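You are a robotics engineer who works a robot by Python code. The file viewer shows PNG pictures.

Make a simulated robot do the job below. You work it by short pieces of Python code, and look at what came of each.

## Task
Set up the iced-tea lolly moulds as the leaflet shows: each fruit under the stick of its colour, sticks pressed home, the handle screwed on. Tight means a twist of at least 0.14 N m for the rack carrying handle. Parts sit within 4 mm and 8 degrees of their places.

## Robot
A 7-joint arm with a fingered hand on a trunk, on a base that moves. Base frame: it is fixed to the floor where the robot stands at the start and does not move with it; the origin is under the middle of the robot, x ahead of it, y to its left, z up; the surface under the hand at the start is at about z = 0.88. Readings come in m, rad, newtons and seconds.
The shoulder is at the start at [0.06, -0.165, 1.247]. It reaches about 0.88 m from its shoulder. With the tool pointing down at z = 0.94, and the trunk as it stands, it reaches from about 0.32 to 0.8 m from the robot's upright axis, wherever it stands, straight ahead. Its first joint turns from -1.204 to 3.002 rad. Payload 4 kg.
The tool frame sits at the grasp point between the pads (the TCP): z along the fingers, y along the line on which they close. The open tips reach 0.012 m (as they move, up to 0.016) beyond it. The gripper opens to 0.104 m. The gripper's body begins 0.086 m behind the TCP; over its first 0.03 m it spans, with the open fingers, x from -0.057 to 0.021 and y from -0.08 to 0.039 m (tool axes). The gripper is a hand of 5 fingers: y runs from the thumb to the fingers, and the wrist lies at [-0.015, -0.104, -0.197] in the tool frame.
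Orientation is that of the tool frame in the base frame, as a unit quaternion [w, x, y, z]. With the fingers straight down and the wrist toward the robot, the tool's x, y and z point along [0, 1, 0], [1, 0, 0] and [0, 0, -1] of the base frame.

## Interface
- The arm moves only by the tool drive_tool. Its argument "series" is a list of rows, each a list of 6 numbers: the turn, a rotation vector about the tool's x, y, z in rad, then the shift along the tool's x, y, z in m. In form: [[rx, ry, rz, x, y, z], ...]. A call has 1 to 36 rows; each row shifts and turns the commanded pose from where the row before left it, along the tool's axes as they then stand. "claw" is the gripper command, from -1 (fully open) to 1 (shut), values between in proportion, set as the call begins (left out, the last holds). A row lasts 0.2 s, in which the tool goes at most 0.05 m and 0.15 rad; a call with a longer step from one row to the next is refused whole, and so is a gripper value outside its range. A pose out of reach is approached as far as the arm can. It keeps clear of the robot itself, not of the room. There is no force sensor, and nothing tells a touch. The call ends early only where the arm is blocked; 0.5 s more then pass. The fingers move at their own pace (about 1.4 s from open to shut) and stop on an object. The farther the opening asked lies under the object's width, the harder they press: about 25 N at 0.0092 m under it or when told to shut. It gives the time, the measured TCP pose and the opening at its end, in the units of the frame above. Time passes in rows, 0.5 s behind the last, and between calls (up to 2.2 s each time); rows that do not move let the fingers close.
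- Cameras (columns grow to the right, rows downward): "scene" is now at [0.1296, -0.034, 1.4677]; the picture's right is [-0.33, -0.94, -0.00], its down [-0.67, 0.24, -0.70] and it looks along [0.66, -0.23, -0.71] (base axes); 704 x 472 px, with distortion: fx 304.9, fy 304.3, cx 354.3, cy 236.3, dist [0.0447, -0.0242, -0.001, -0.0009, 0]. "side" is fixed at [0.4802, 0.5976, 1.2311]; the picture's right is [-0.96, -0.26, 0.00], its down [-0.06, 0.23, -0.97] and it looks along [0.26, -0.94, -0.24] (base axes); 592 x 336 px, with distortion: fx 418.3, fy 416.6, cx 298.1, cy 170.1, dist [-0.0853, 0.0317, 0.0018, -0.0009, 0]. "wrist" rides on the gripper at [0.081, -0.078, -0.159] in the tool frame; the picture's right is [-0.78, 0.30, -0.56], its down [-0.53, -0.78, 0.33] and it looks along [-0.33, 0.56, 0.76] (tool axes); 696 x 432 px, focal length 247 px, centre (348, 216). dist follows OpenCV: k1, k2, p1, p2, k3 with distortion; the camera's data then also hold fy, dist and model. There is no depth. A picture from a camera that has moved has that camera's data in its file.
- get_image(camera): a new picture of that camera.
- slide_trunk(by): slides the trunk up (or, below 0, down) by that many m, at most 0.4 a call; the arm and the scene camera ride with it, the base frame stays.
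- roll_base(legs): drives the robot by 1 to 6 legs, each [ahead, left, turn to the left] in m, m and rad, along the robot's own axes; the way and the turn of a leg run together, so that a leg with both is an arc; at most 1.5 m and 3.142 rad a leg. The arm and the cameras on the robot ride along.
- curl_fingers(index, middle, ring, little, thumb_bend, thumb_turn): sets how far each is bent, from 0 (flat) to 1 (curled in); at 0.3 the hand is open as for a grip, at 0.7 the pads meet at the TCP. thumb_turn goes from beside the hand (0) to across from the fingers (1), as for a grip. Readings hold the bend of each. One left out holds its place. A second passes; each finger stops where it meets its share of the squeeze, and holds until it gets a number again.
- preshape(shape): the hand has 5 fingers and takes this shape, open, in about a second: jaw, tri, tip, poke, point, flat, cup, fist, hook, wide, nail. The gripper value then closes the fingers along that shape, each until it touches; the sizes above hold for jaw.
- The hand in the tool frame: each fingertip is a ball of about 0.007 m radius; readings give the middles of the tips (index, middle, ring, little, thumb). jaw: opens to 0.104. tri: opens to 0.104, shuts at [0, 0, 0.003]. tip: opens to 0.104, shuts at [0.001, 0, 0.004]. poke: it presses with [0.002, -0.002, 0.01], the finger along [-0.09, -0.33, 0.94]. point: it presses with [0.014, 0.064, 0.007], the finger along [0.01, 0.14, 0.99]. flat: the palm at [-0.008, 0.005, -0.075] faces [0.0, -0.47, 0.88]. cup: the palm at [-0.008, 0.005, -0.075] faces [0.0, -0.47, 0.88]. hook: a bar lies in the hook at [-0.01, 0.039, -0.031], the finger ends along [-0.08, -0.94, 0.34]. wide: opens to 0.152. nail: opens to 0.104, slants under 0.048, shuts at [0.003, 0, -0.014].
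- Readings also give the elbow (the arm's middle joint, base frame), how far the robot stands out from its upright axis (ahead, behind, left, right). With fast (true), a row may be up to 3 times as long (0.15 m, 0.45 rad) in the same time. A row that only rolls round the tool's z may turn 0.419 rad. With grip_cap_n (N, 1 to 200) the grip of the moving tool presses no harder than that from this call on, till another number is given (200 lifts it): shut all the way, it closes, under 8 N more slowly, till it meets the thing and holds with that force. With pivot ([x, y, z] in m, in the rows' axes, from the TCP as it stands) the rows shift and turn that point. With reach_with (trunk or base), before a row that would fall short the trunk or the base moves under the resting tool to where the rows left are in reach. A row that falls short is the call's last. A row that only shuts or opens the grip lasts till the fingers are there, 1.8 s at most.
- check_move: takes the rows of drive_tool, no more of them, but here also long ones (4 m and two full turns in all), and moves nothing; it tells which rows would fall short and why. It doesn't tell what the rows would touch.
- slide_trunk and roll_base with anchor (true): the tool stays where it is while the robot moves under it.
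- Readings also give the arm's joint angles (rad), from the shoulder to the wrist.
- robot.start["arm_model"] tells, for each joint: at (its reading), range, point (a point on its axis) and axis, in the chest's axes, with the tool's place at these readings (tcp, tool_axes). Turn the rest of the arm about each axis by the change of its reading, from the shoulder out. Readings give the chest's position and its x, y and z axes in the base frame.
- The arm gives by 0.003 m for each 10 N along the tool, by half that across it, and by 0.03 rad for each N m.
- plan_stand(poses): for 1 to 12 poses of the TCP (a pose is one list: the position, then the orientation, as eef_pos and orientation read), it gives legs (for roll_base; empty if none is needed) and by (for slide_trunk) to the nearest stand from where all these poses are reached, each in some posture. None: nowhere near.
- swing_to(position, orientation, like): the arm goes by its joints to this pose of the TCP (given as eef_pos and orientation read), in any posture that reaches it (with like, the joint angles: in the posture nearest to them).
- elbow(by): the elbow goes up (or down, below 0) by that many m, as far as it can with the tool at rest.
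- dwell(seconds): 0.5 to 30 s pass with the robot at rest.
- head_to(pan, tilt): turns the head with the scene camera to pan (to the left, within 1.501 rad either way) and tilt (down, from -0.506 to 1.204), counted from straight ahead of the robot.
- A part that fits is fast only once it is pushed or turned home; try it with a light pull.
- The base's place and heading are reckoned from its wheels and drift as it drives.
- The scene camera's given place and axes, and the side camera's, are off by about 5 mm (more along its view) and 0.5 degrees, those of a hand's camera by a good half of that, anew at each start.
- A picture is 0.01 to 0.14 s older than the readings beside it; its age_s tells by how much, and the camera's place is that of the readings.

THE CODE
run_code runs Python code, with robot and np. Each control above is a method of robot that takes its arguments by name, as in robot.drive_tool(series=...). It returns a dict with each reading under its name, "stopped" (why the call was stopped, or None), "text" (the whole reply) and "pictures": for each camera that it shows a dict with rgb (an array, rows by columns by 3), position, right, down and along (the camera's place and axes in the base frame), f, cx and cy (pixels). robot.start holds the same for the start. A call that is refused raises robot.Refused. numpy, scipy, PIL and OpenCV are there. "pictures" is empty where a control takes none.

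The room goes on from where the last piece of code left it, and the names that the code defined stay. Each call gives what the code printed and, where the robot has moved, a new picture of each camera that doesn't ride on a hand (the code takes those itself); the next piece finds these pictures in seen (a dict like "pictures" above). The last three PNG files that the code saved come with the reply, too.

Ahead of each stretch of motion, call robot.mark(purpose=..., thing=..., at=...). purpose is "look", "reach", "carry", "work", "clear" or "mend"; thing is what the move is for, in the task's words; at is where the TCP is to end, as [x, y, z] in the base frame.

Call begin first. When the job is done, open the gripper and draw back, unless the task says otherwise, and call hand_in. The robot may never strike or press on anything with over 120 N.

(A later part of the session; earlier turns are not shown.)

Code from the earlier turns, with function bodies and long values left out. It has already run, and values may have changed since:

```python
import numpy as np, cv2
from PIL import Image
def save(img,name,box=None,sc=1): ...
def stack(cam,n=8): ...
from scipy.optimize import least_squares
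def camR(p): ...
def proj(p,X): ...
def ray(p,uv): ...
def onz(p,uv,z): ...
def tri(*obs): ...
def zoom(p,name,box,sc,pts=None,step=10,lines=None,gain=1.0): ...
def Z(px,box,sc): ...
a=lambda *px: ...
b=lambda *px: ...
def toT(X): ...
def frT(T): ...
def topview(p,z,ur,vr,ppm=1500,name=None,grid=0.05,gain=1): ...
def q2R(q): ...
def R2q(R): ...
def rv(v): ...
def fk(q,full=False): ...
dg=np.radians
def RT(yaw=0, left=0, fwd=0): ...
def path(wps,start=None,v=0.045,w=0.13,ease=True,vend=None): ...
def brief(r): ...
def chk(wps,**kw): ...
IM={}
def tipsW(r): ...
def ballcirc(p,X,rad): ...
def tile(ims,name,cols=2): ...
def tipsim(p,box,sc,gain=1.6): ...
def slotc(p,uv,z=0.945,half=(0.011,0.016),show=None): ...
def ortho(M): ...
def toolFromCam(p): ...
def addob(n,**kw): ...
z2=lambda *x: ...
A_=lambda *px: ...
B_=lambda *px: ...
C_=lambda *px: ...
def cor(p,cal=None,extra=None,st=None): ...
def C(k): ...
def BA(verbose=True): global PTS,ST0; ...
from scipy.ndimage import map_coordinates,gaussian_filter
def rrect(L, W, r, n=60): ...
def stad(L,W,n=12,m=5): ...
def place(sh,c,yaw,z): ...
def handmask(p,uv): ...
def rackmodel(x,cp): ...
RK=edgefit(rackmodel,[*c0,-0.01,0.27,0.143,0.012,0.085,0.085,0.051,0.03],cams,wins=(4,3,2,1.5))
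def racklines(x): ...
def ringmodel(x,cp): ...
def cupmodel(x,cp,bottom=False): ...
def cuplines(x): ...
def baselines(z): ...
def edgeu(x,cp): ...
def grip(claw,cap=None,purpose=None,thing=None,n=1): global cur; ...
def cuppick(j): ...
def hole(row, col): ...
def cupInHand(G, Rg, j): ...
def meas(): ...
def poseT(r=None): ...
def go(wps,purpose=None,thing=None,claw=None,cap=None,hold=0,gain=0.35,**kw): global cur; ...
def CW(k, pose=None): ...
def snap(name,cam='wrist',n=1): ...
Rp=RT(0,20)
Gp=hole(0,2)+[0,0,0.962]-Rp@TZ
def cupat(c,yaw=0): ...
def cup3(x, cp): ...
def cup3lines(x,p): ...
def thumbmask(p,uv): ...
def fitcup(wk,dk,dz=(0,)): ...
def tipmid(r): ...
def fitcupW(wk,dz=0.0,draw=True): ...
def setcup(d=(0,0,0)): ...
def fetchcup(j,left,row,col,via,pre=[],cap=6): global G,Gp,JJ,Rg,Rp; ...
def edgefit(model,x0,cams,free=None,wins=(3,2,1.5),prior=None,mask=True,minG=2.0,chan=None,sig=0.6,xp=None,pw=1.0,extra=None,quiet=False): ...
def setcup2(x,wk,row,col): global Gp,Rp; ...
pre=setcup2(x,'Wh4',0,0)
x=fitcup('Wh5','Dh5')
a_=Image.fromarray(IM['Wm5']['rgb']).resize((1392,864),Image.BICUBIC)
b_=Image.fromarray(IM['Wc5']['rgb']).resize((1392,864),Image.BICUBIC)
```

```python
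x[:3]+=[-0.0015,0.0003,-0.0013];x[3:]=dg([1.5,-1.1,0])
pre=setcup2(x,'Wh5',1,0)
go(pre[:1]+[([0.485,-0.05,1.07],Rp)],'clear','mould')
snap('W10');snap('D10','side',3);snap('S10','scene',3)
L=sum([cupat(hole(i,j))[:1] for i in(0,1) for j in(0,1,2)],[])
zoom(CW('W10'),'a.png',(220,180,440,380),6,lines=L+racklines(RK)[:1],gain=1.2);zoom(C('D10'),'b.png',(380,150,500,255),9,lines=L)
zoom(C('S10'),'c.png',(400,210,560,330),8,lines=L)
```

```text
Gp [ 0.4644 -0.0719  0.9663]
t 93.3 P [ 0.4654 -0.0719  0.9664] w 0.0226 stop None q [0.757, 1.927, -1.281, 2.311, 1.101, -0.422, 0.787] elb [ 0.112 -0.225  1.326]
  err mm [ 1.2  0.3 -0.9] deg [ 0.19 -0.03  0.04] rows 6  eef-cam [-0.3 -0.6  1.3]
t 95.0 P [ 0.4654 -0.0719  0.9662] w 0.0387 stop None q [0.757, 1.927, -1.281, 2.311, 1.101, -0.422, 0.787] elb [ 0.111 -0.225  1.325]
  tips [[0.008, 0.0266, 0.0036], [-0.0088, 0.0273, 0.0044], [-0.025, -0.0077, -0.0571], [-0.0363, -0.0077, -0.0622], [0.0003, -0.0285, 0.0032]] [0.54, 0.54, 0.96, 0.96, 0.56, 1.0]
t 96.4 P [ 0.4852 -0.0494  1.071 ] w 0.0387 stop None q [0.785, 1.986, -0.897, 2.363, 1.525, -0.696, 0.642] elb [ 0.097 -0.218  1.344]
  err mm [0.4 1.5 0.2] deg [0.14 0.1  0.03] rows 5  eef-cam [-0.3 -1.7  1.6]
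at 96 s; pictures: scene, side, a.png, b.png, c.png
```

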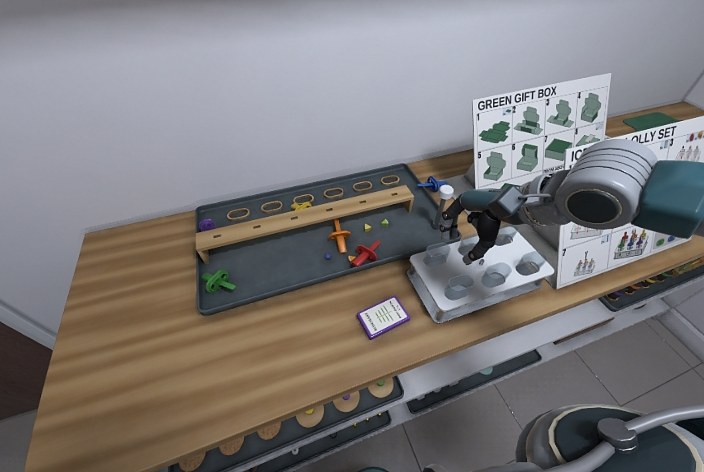

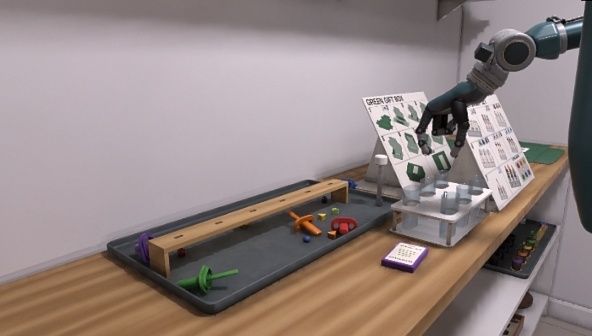

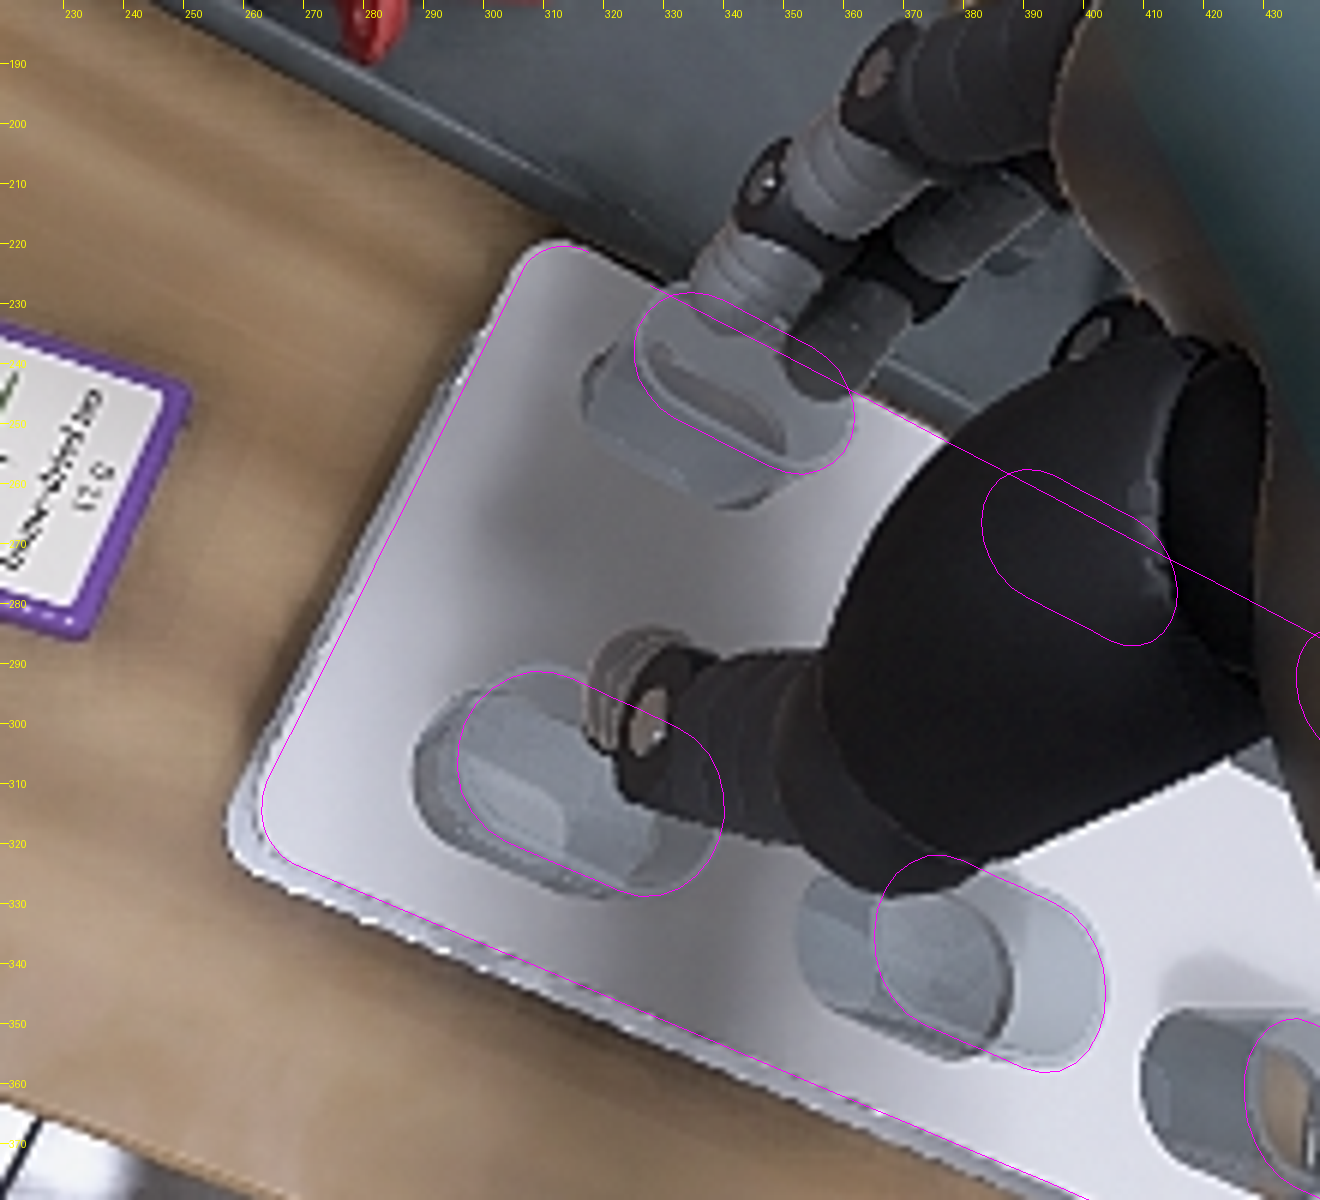

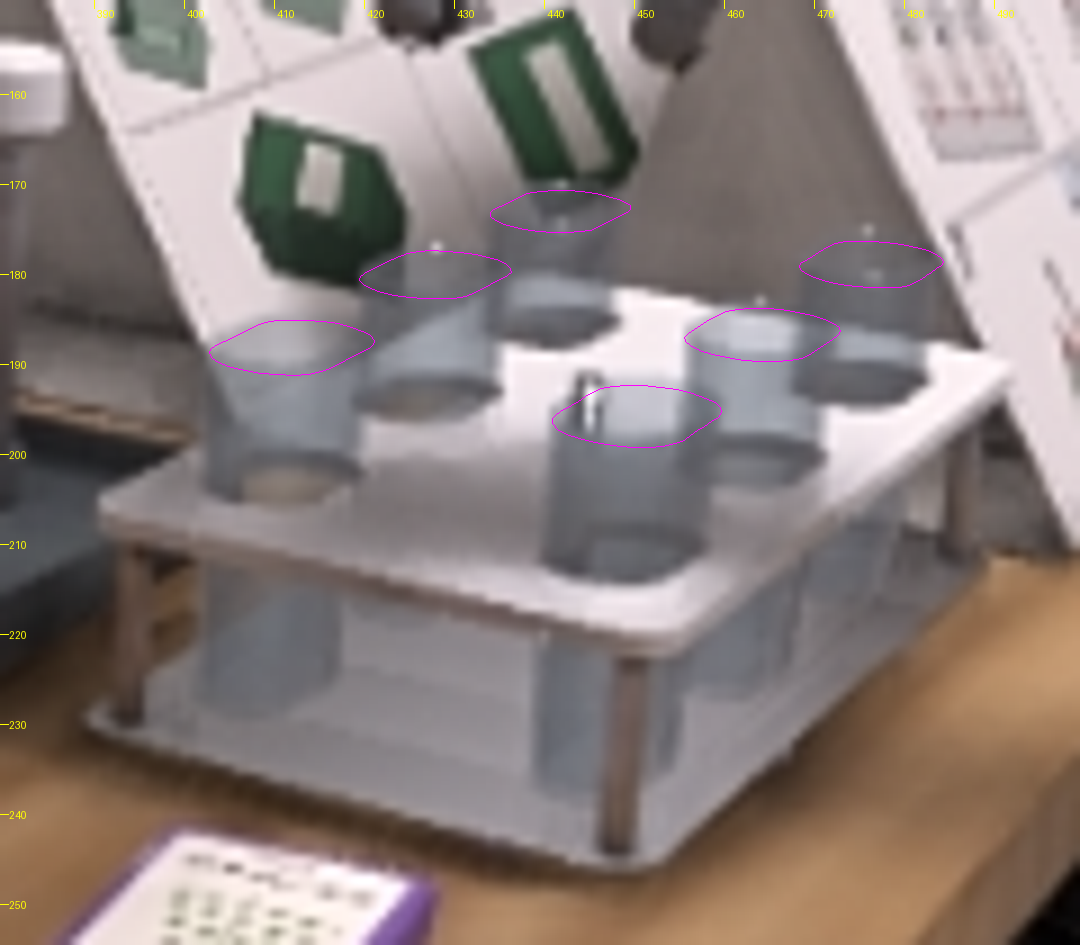

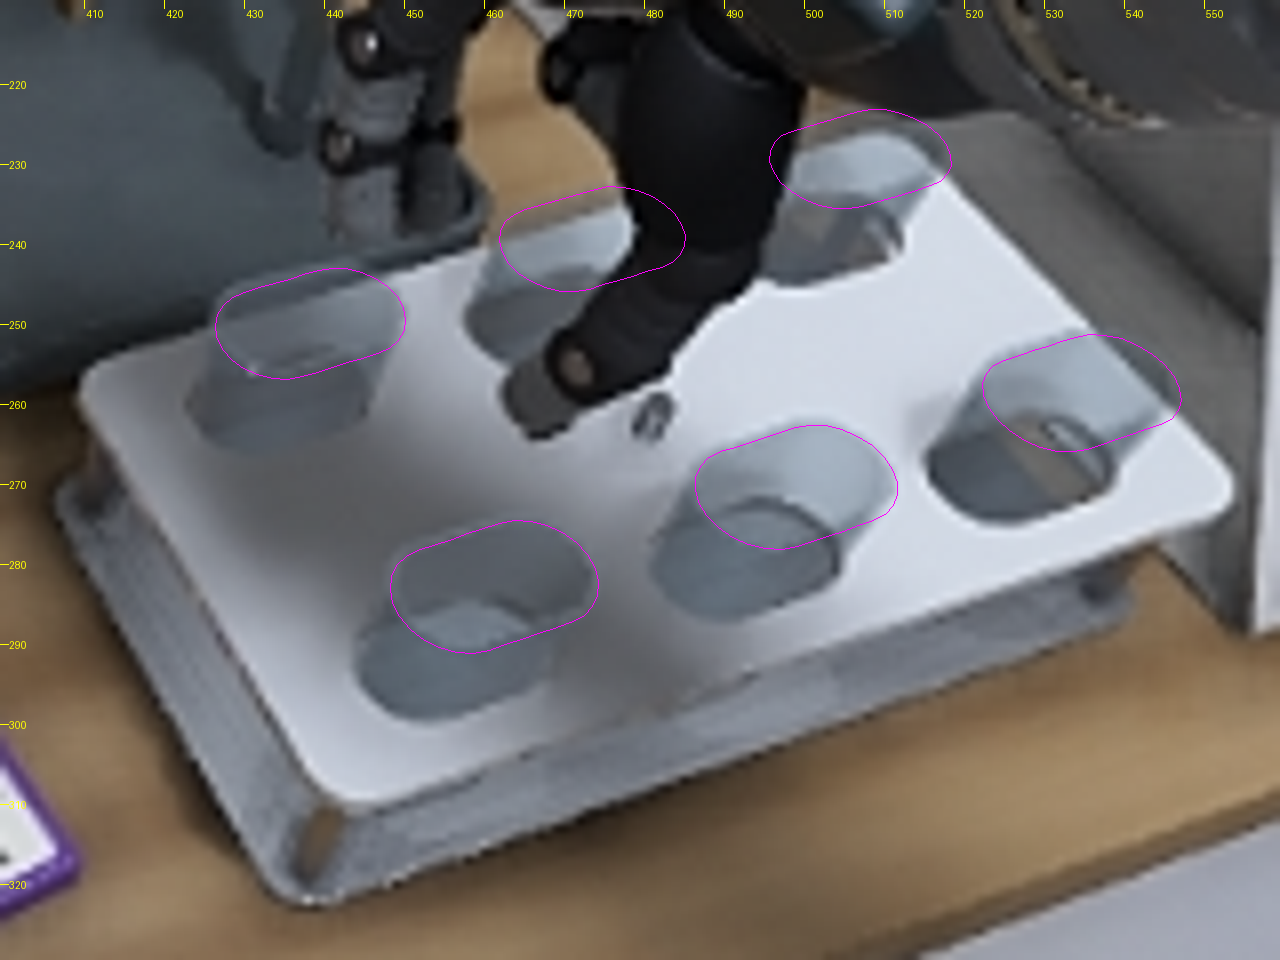

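```python
tile([zoom(IM['Wc2'],None,(90,195,220,345),5,gain=1.3),zoom(IM['Wc3'],None,(205,250,335,400),5,gain=1.3),zoom(IM['Wm5'],None,(50,180,180,330),5,gain=1.3)],'a.png',3)
tile([zoom(IM['W2'],None,(0,30,240,200),7,gain=1.2)],'b.png',1)
tile([zoom(IM['Wc4'],None,(0,170,170,330),5,gain=1.5),zoom(IM['Wc5'],None,(160,230,330,390),5,gain=1.5)],'c.png',2)
```

```text
at 96 s; pictures: a.png, b.png, c.png
```

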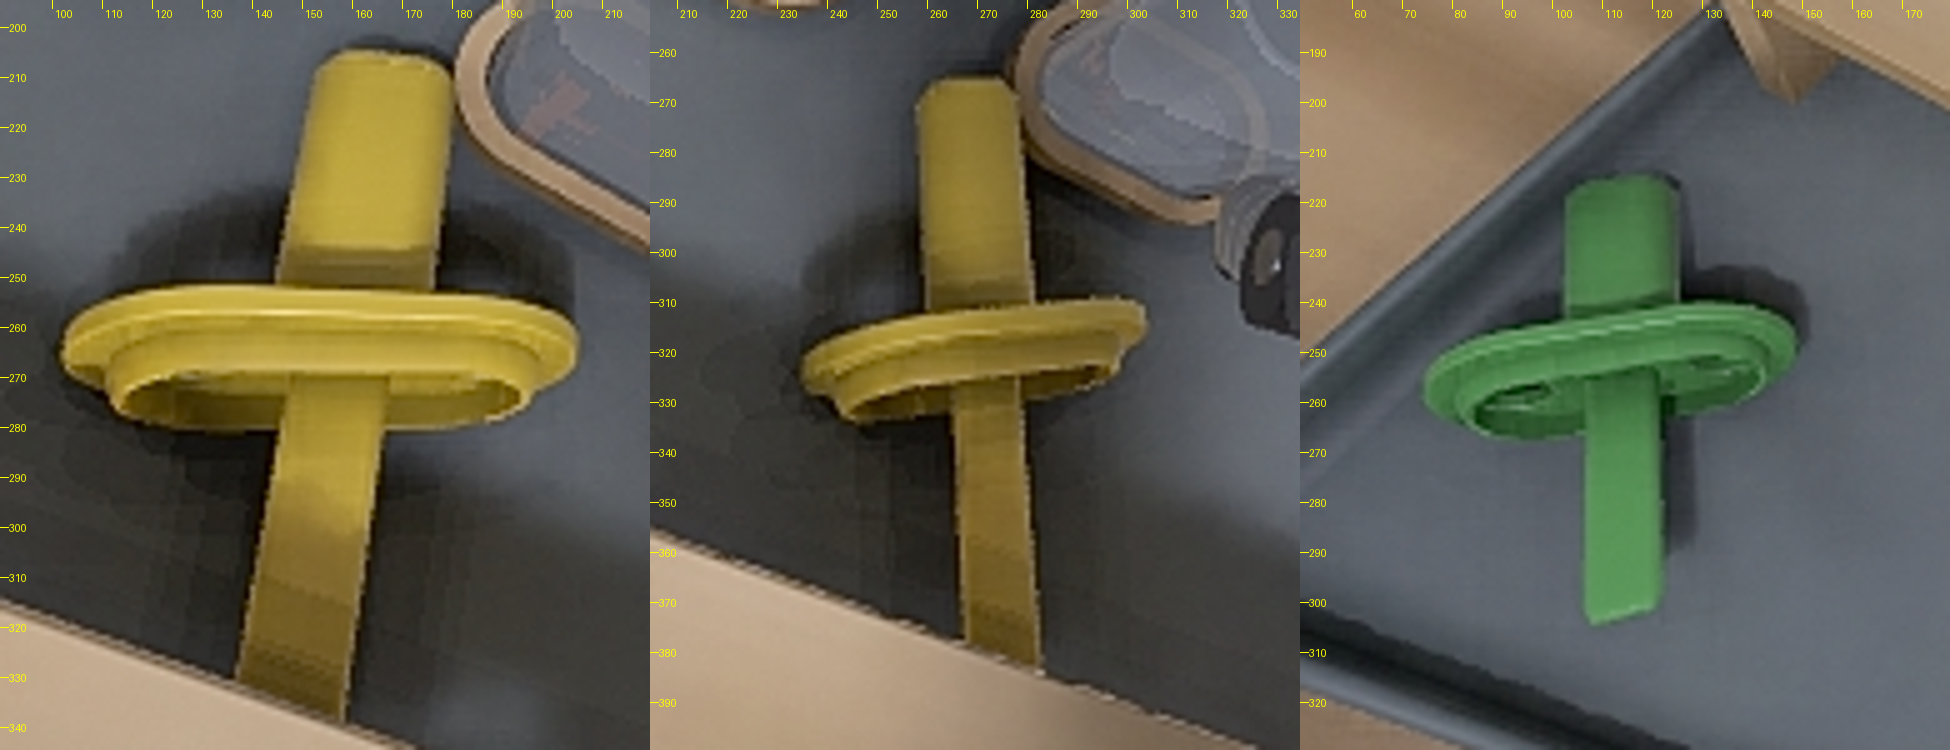

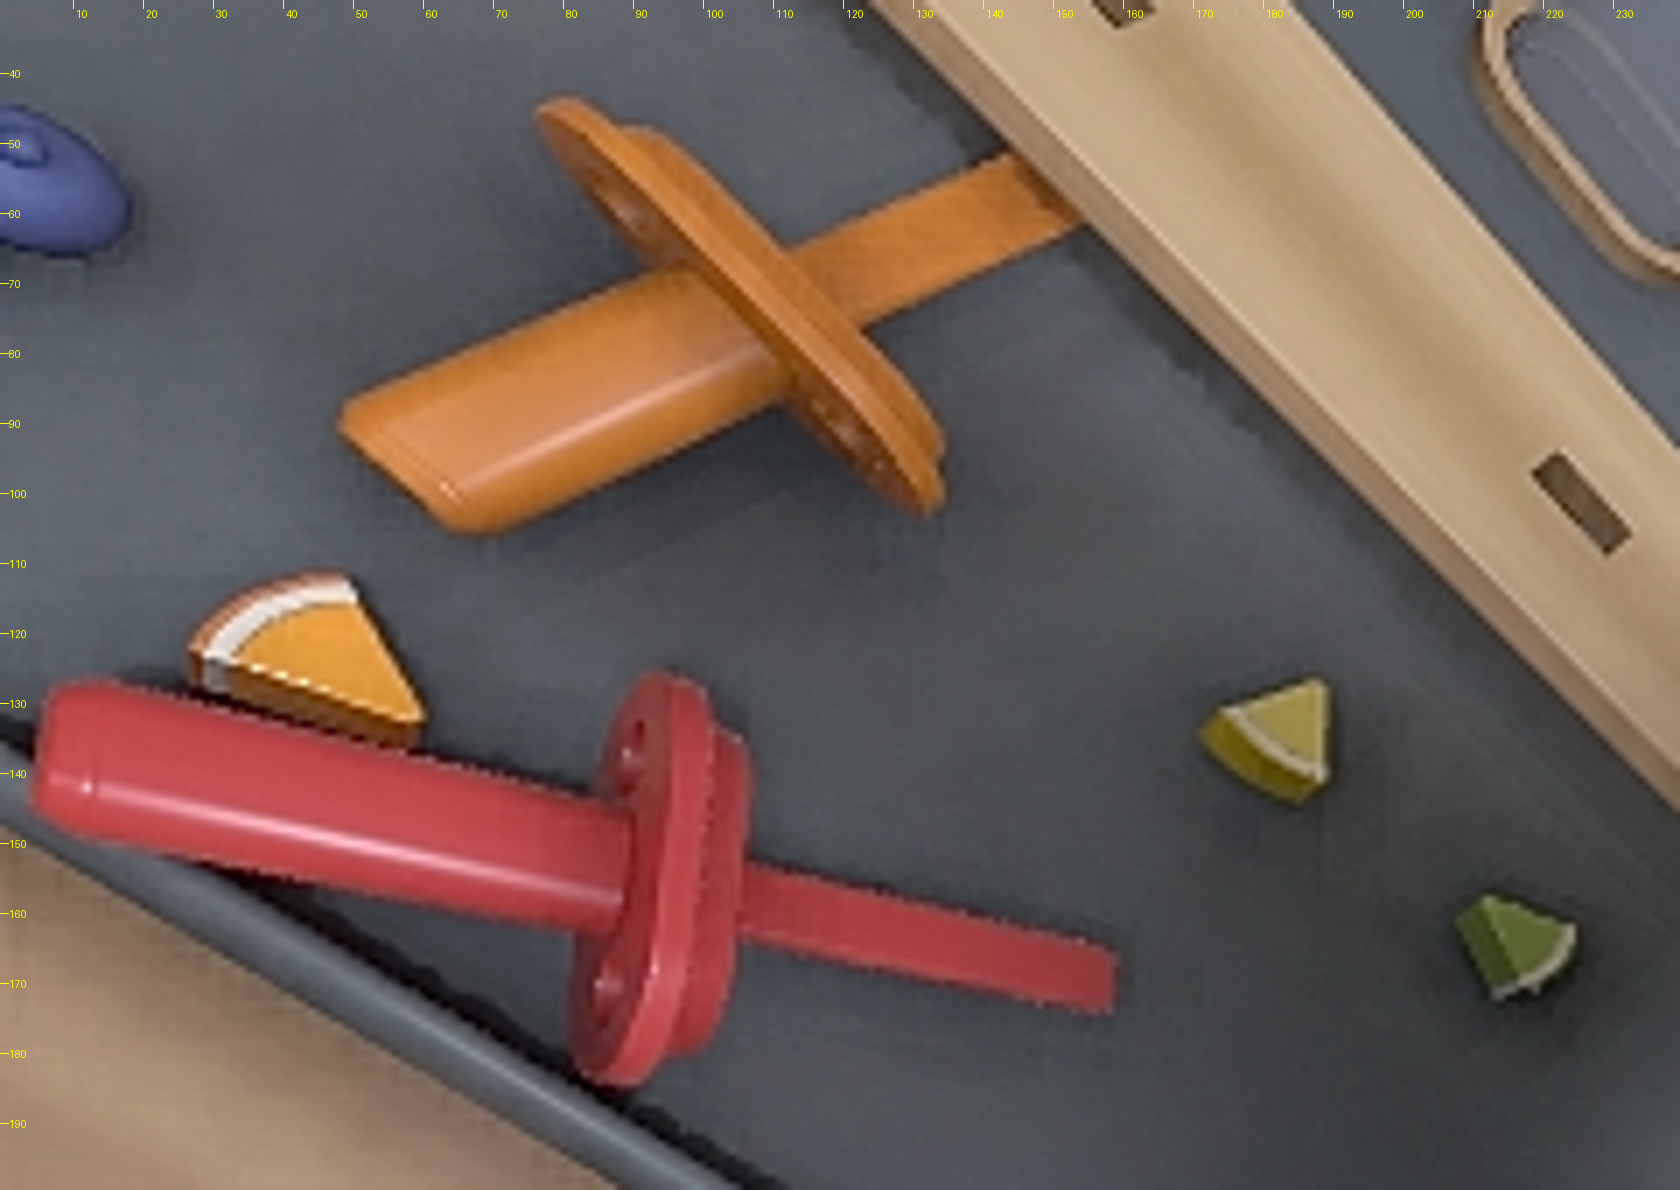

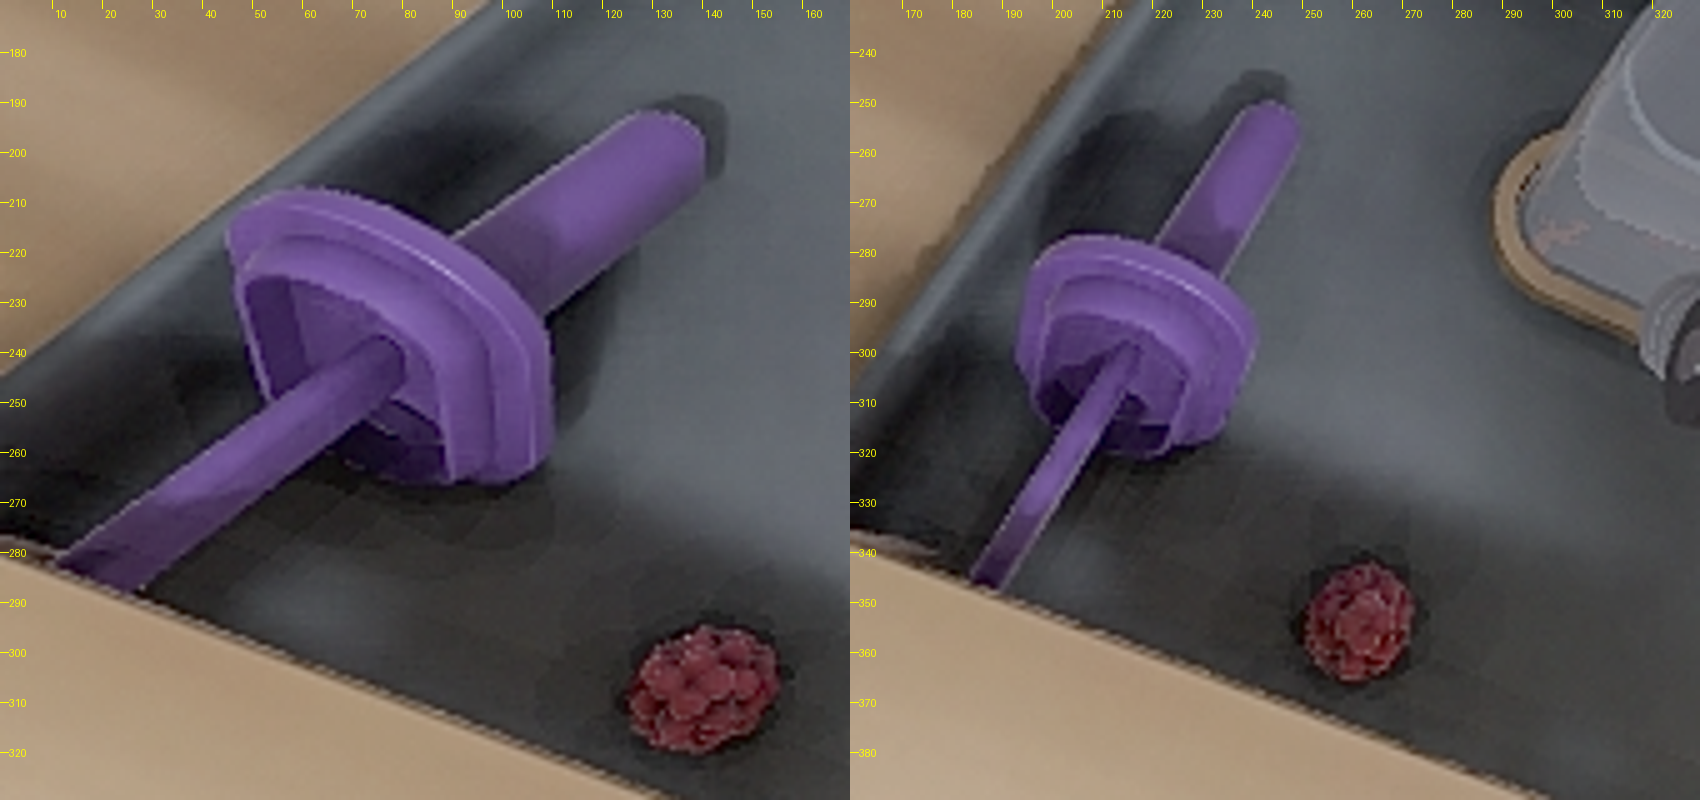

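```python
def CC(k):
    return CW(k) if IM[k]['cam']=='wrist' and 'pose' in IM[k] else C(k)
def ring(L,W,r,z,k=6):
    r=min(r,W/2,L/2);o=[]
    for i,(a,b) in enumerate(((1,1),(-1,1),(-1,-1),(1,-1))):
        t=np.linspace(0,np.pi/2,k)+i*np.pi/2;o.append(np.c_[a*(L/2-r)+r*np.cos(t),b*(W/2-r)+r*np.sin(t),np.full(k,z)])
    return np.vstack(o)
# stick frame: origin flange underside centre, x long axis, z toward handle
SH=np.array([0.018,0.012,0.050,0.057,0.036,0.004,0.046,0.025,0.006,0.011,0.004,0.052,0.005])
def stickparts(sh):
    hw,ht,hl,fl,fw,ft,pl,pw,ph,bw,bt,bl,hr=sh
    return [np.vstack([ring(hw,ht,hr,ft),ring(hw,ht,hr,hl-0.002),ring(hw-0.003,ht-0.003,hr-0.0015,hl)]),np.vstack([ring(fl,fw,1,0.0005),ring(fl,fw,1,ft-0.0005)]),np.vstack([ring(pl,pw,1,0),ring(pl,pw,1,-ph)]),np.vstack([ring(bw,bt,0.0015,0,3),ring(bw,bt,0.0015,-bl,3)])]
COL=dict(red=(200,50,60),orange=(220,125,45),yellow=(190,165,45),green=(70,160,70),blue=(45,90,200),purple=(115,70,165))
def cscore(rgb,col):
    a=gaussian_filter(rgb.astype(float),(0.5,0.5,0));m=a.mean(2,keepdims=True);c=(a-m)/(m+15);t=np.array(col,float);t=(t-t.mean())/(t.mean()+15);n=np.linalg.norm(t);t/=n
    al=c@t;return np.clip((al-1.0*np.linalg.norm(c-al[...,None]*t,axis=2))/n,-0.1,1.0)
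BENCH=np.array([[0.7419,-0.1195],[0.7912,-0.1195],[0.7967,0.4065],[0.7474,0.4065]])
def benchpoly(p):
    X=frT(np.vstack([np.c_[BENCH[0]*(1-t)+BENCH[3]*t,0.9455*np.ones(1)] if 0 else np.r_[BENCH[a]*(1-t)+BENCH[b]*t,z] for a,b in((0,3),(1,2)) for t in np.linspace(0,1,30) for z in(0.9455,0.9395)]))
    X=X[(X-p['position'])@p['along']>0.03]
    return cv2.convexHull(proj(p,X).astype(np.float32)) if len(X)>3 else None
def silh(parts,pos,R,p,sp=2.0):
    uv=[proj(p,frT(v@R.T+pos)) for v in parts];idx=[cv2.convexHull(u.astype(np.float32),returnPoints=False)[:,0] for u in uv];out=[]
    for k,(u,ix) in enumerate(zip(uv,idx)):
        cen=u[ix].mean(0);acc=0
        for i,j in zip(ix,np.roll(ix,-1)):
            d=u[j]-u[i];l=np.linalg.norm(d)
            if l<1e-6: continue
            n=np.array([d[1],-d[0]])/l;n*=np.sign(n@(u[i]-cen))
            while acc<l:
                t=acc/l;q=u[i]+t*d;acc+=sp
                if all(cv2.pointPolygonTest(uv[m][idx[m]].astype(np.float32),(float(q[0]+1.0*n[0]),float(q[1]+1.0*n[1])),True)<-0.7 for m in range(len(parts)) if m!=k): out.append((k,i,j,t,*q,*n))
            acc-=l
    return np.array(out)
def silfit(items,partsf,sh,wins=(5,3,2,1.5),fitshape=False,shsd=0.002,maskf=None,extra=None,bench=True):
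    # items: list of [pos,R,colour,cams]
    sh=np.array(sh,float);sh0=sh.copy();SC=[[cscore(p['rgb'],it[2]) for p in it[3]] for it in items]
    for w in wins:
        D=[];parts=partsf(sh);off=np.cumsum([0]+[len(v) for v in parts])
        for ii,(it,sc) in enumerate(zip(items,SC)):
            for p,g in zip(it[3],sc):
                S=silh(parts,it[0],it[1],p,2.0 if p['cam']=='wrist' else 1.5)
                if not len(S): continue
                uv=S[:,4:6];n2=S[:,6:8];use=(uv[:,0]>3)&(uv[:,0]<g.shape[1]-4)&(uv[:,1]>3)&(uv[:,1]<g.shape[0]-4)&(maskf or handmask)(p,uv)
                bp=benchpoly(p) if bench else None
                if bp is not None: use&=np.array([cv2.pointPolygonTest(bp,(float(a),float(b)),True)<-1.5 for a,b in uv])
                sN=np.arange(-w,w+.01,0.1);q=uv[:,None]+sN[None,:,None]*n2[:,None]
                smp=lambda q:map_coordinates(g,[q[...,1],q[...,0]],order=1,mode='nearest')
                gr=smp(q-.9*n2[:,None])-smp(q+.9*n2[:,None]);j=gr.argmax(1);use&=(j>0)&(j<len(sN)-1)&(gr.max(1)>0.18)
                S=S[use];k=S[:,0].astype(int)
                D.append((ii,p,off[k]+S[:,1].astype(int),off[k]+S[:,2].astype(int),S[:,3:4],n2[use],(uv+sN[j][:,None]*n2)[use]))
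        N=len(items)
        def f(y):
            s_=sh+y[6*N:] if fitshape else sh;Vv=np.vstack(partsf(s_));r=[]
            for ii,p,a,b,t,n2,tq in D:
                if not len(a): continue
                it=items[ii];X=(Vv[a]*(1-t)+Vv[b]*t)@(rv(y[6*ii+3:6*ii+6])@it[1]).T+it[0]+y[6*ii:6*ii+3];r.append(((proj(p,frT(X))-tq)*n2).sum(1))
            r=np.concatenate(r);fs=0.3*w;r=[np.sign(r)*fs*np.sqrt(np.log1p((r/fs)**2)),y[:6*N]/np.tile([.01]*3+[.3]*3,N)]
            if fitshape: r.append((s_-sh0)/shsd)
            if extra: r.append(extra(items[0][0]+y[:3],rv(y[3:6])@items[0][1]))
            return np.concatenate(r)
        o=least_squares(f,np.zeros(6*N+(len(sh) if fitshape else 0)),x_scale=0.001,max_nfev=15);y=o.x
        for ii,it in enumerate(items): it[0]=it[0]+y[6*ii:6*ii+3];it[1]=rv(y[6*ii+3:6*ii+6])@it[1]
        if fitshape: sh=sh+y[6*N:]
    nd=sum(len(d[2]) for d in D);print('n',[len(d[2]) for d in D],'med',np.median(np.abs(o.fun[:nd])).round(2))
    return sh
def hulls(parts,pos,R,p):
    o=[]
    for v in parts:
        X=frT(v@R.T+pos);ix=cv2.convexHull(proj(p,X).astype(np.float32),returnPoints=False)[:,0];o.append(X[np.r_[ix,ix[0]]])
    return o
def showobj(parts,pos,R,p,size=380,pad=10,gain=1.3,more=[]):
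    uv=proj(p,frT(np.vstack(parts)@R.T+pos));c=(uv.max(0)+uv.min(0))/2;h=int((uv.max(0)-uv.min(0)).max()/2+pad);box=(int(c[0])-h,int(c[1])-h,int(c[0])+h,int(c[1])+h)
    return zoom(p,None,box,size/(2*h),lines=hulls(parts,pos,R,p)+more,step=20,gain=gain)
def tT(*o): return toT(tri(*[(CC(k),np.array(uv,float)) for k,uv in o])[0])
def frame(h,w):
    h=h/np.linalg.norm(h);w=np.array(w,float);w=w-h*(w@h);w/=np.linalg.norm(w);return np.array([w,np.cross(h,w),h]).T
ends=dict(yellow=(tT(('Wc2',(166,207)),('Wc3',(268,267))),tT(('Wc2',(154,266)),('Wc3',(269,320)))),
 red=(tT(('W2',(5,137)),('W1',z2(119,173)),('S3',z2(706,530))),tT(('W2',(97,155)),('W1',z2(211,195)),('S3',z2(733,506)))),
 orange=(tT(('W2',(56,97)),('W1',z2(175,146)),('D0',B_(988,417))),tT(('W2',(107,73)),('W1',z2(227,117)),('D0',B_(915,373)))),
 green=(tT(('Wm5',(114,217)),('D0',B_(348,650))),tT(('Wm5',(112,252)),('D0',B_(478,625)),('S3',z2(434,564)))),
 purple=(tT(('Wc4',(135,197)),('Wc5',(245,253))),tT(('Wc4',(78,238)),('Wc5',(216,299)))),
 blue=(None,tT(('W3',z2(613,667)),('W2',z2(655,411)),('S0',A_(1047,292)))))
bt=tT(('W3',z2(570,638)),('W2',z2(632,373)),('S0',A_(979,279)));ends['blue']=(2*ends['blue'][1]-bt,ends['blue'][1])
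for k,v in ends.items(): print(k,v,np.linalg.norm(v[0]-v[1]))
VW=dict(yellow=['Wc2','Wc3','Wc4','W0'],red=['W0','W1','W2','Wm5','Wh4','S3','D0'],orange=['W0','W1','W2','S3','D0'],green=['Wm5','S0','S3','D0'],purple=['Wc4','Wc5','Wm5','D0'],blue=['W1','W2','W3','W5','W6','Wc1','S0','S3'])
ST={k:[c,frame(e-c,[0,0,1] if k=='purple' else np.cross(e-c,[0,0,1])),COL[k],[CC(n) for n in VW[k]]] for k,(e,c) in ends.items()}
silfit(list(ST.values()),stickparts,SH,wins=(6,5,3))
SH=silfit(list(ST.values()),stickparts,SH,wins=(4,3,2,1.5),fitshape=True);print(SH*1000)
for k,v in ST.items(): print(k,v[0],'h',v[1][:,2],'w',v[1][:,0],'low',[round(float((q@v[1].T+v[0])[:,2].min()),4) for q in stickparts(SH)])
tile([showobj(stickparts(SH),ST[k][0],ST[k][1],CC(n)) for k,ns in dict(yellow=['Wc2','Wc3'],red=['W2','D0'],orange=['W2','D0'],green=['Wm5','D0'],purple=['Wc4','Wc5'],blue=['W6','W1']).items() for n in ns],'a.png',4)
```

```text
yellow (array([0.8719, 0.1779, 0.895 ]), array([0.8305, 0.1581, 0.9038])) 0.04671738379253846
red (array([0.6148, 0.0904, 0.9093]), array([0.6421, 0.0486, 0.9058])) 0.04995392227393281
orange (array([0.6676, 0.0981, 0.8968]), array([0.7148, 0.0937, 0.9054])) 0.0482152787674674
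green (array([0.7115, 0.4117, 0.8963]), array([0.6769, 0.3818, 0.9066])) 0.04683457858812011
purple (array([0.8748, 0.3894, 0.9064]), array([0.8299, 0.3883, 0.9221])) 0.04757606416901359
blue (array([ 0.8119, -0.2727,  0.8944]), array([ 0.8131, -0.2237,  0.9029])) 0.04967784569092824
n [202, 163, 109, 24, 96, 119, 196, 105, 117, 69, 49, 77, 89, 165, 65, 77, 145, 44, 78, 101, 185, 134, 48, 33, 59, 51, 43, 56, 72, 68, 50, 58] med 0.55
n [156, 125, 90, 17, 94, 119, 186, 97, 112, 71, 43, 72, 85, 163, 62, 74, 142, 41, 64, 97, 179, 124, 46, 24, 59, 48, 39, 53, 54, 55, 48, 56] med 0.35
[18.4097  9.6823 49.8648 55.5481 33.1454  5.574  44.6713 25.1797  4.0069 12.1392  4.5848 50.8582  3.9584]
yellow [0.83   0.1553 0.9037] h [ 0.8579  0.4363 -0.2712] w [ 0.4552 -0.8904  0.0074] low [0.886, 0.8862, 0.8915, 0.9014]
red [0.6411 0.0481 0.9039] h [-0.5499  0.8252  0.129 ] w [ 0.831   0.5561 -0.0155] low [0.8998, 0.8874, 0.8908, 0.895]
orange [0.7155 0.0922 0.9059] h [-0.961   0.1225 -0.2479] w [ 0.1451  0.9865 -0.0752] low [0.8889, 0.8878, 0.893, 0.9033]
green [0.6769 0.381  0.9059] h [ 0.7217  0.644  -0.2537] w [ 0.6715 -0.7404  0.0307] low [0.889, 0.8883, 0.8935, 0.9036]
purple [0.8275 0.3888 0.918 ] h [ 0.9451  0.0132 -0.3264] w [0.3264 0.0043 0.9452] low [0.8937, 0.8901, 0.8969, 0.9123]
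blue [ 0.8165 -0.2231  0.8996] h [ 0.0178 -0.9805 -0.1957] w [-0.9948 -0.0369  0.0945] low [0.885, 0.8814, 0.8864, 0.8969]
at 96 s; pictures: a.png
```

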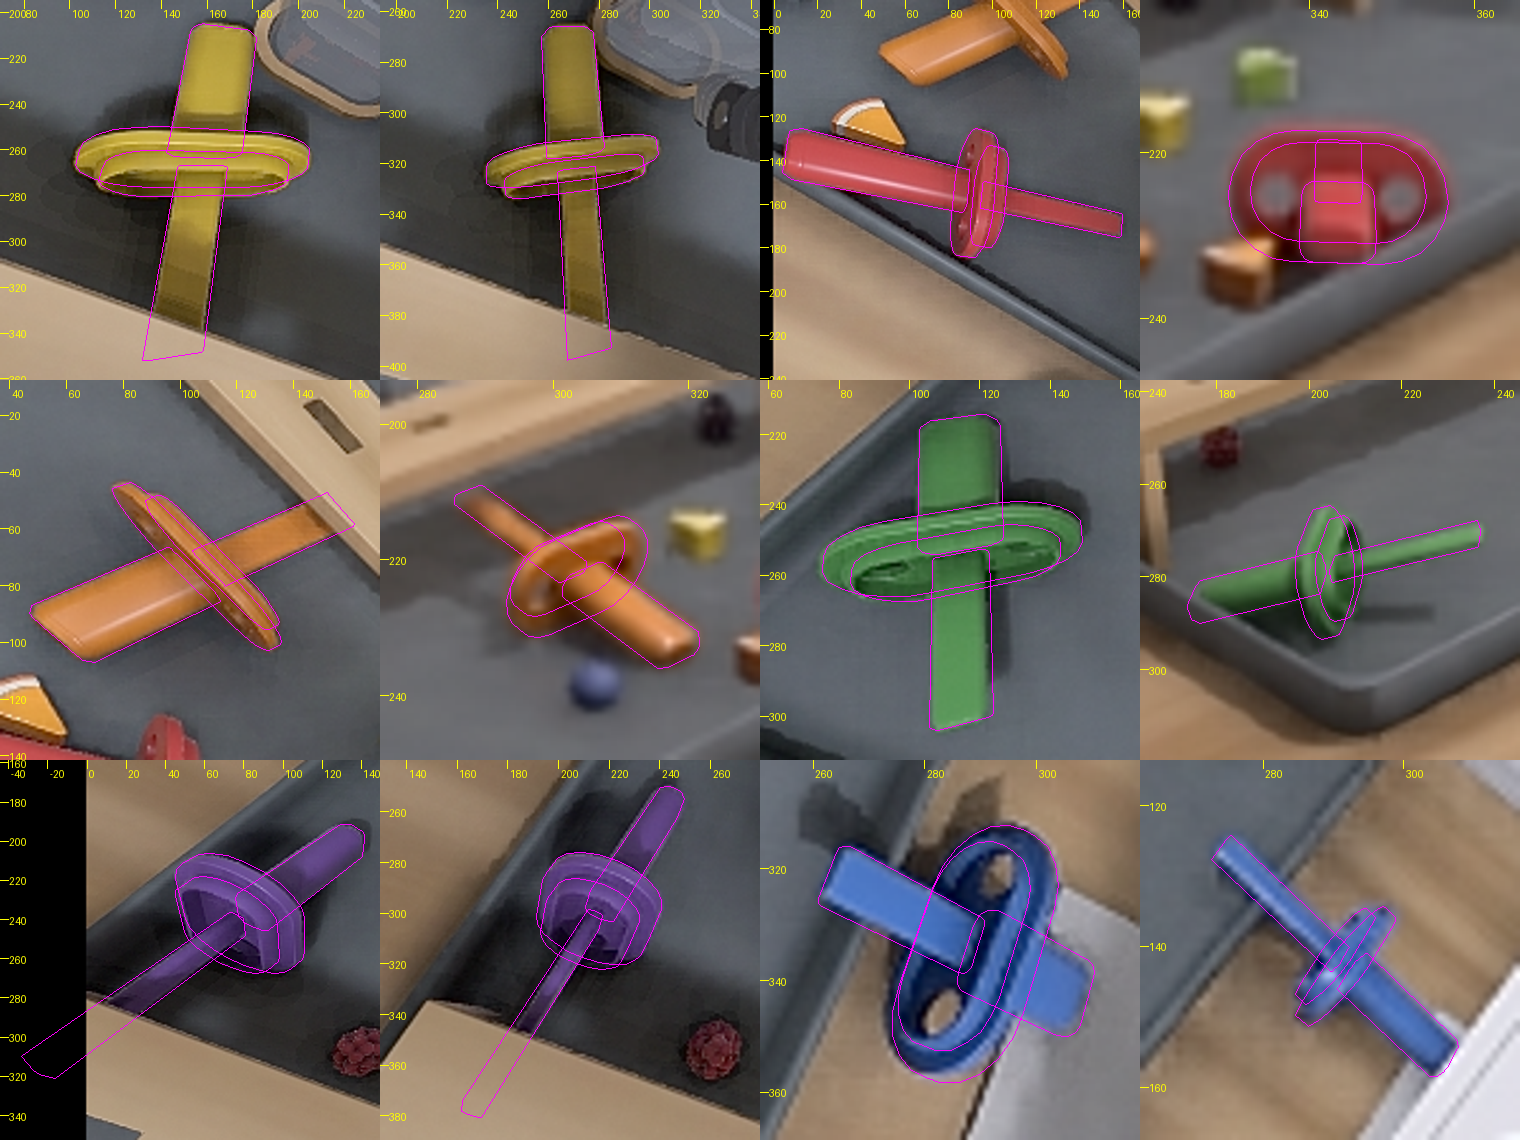

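```python
FR={}
def tTe(*o):
    X,e=tri(*[(CC(k),np.array(uv,float)) for k,uv in o]);print(toT(X),e);return toT(X)
FR['rasp']=tTe(('Wc4',(140.2,307.5)),('Wc5',(261.2,354)),('D0',(180.8,252)))
FR['black']=tTe(('Wc1',z2(565,762)),('W5',z2(392,695)),('D3',(324,199.3)),('D0',(324,199.3)))
FR['blue']=tTe(('W1',z2(123,112)),('W0',C_(262,212)),('Wm5',z2(632,699)),('D0',B_(929,445)),('S3',z2(655,514)))
tile([zoom(IM[k],None,b,8,gain=1.5) for k,b in (('Wm5',(320,365,370,415)),('Wm5',(385,325,440,375)),('Wh4',(260,130,340,190)),('W3',(30,345,95,400)),('W1',(60,60,110,110)),('W1',(150,75,205,125)),('Wc1',(255,355,315,405)),('W5',(170,320,240,375)),('Wc2',(350,390,400,430)))],'a.png',3)
tile([zoom(IM['Dh5'],None,(420,30,570,185),6,gain=1.8),zoom(IM['D10'],None,(400,15,560,170),6,gain=1.8)],'b.png',2)
```

```text
[0.8073 0.3377 0.8955] [[1.4, 0.3], [-0.8, 0.6], [-0.4, -0.1]]
[ 0.7925 -0.0852  0.8945] [[0.9, 2.7], [1.3, 1.3], [-0.6, 0.3], [-0.6, 0.3]]
[0.6702 0.1372 0.8942] [[0.0, -0.2], [0.1, -0.1], [0.5, 0.5], [0.1, 0.4], [-0.2, -0.0]]
at 96 s; pictures: a.png, b.png
```

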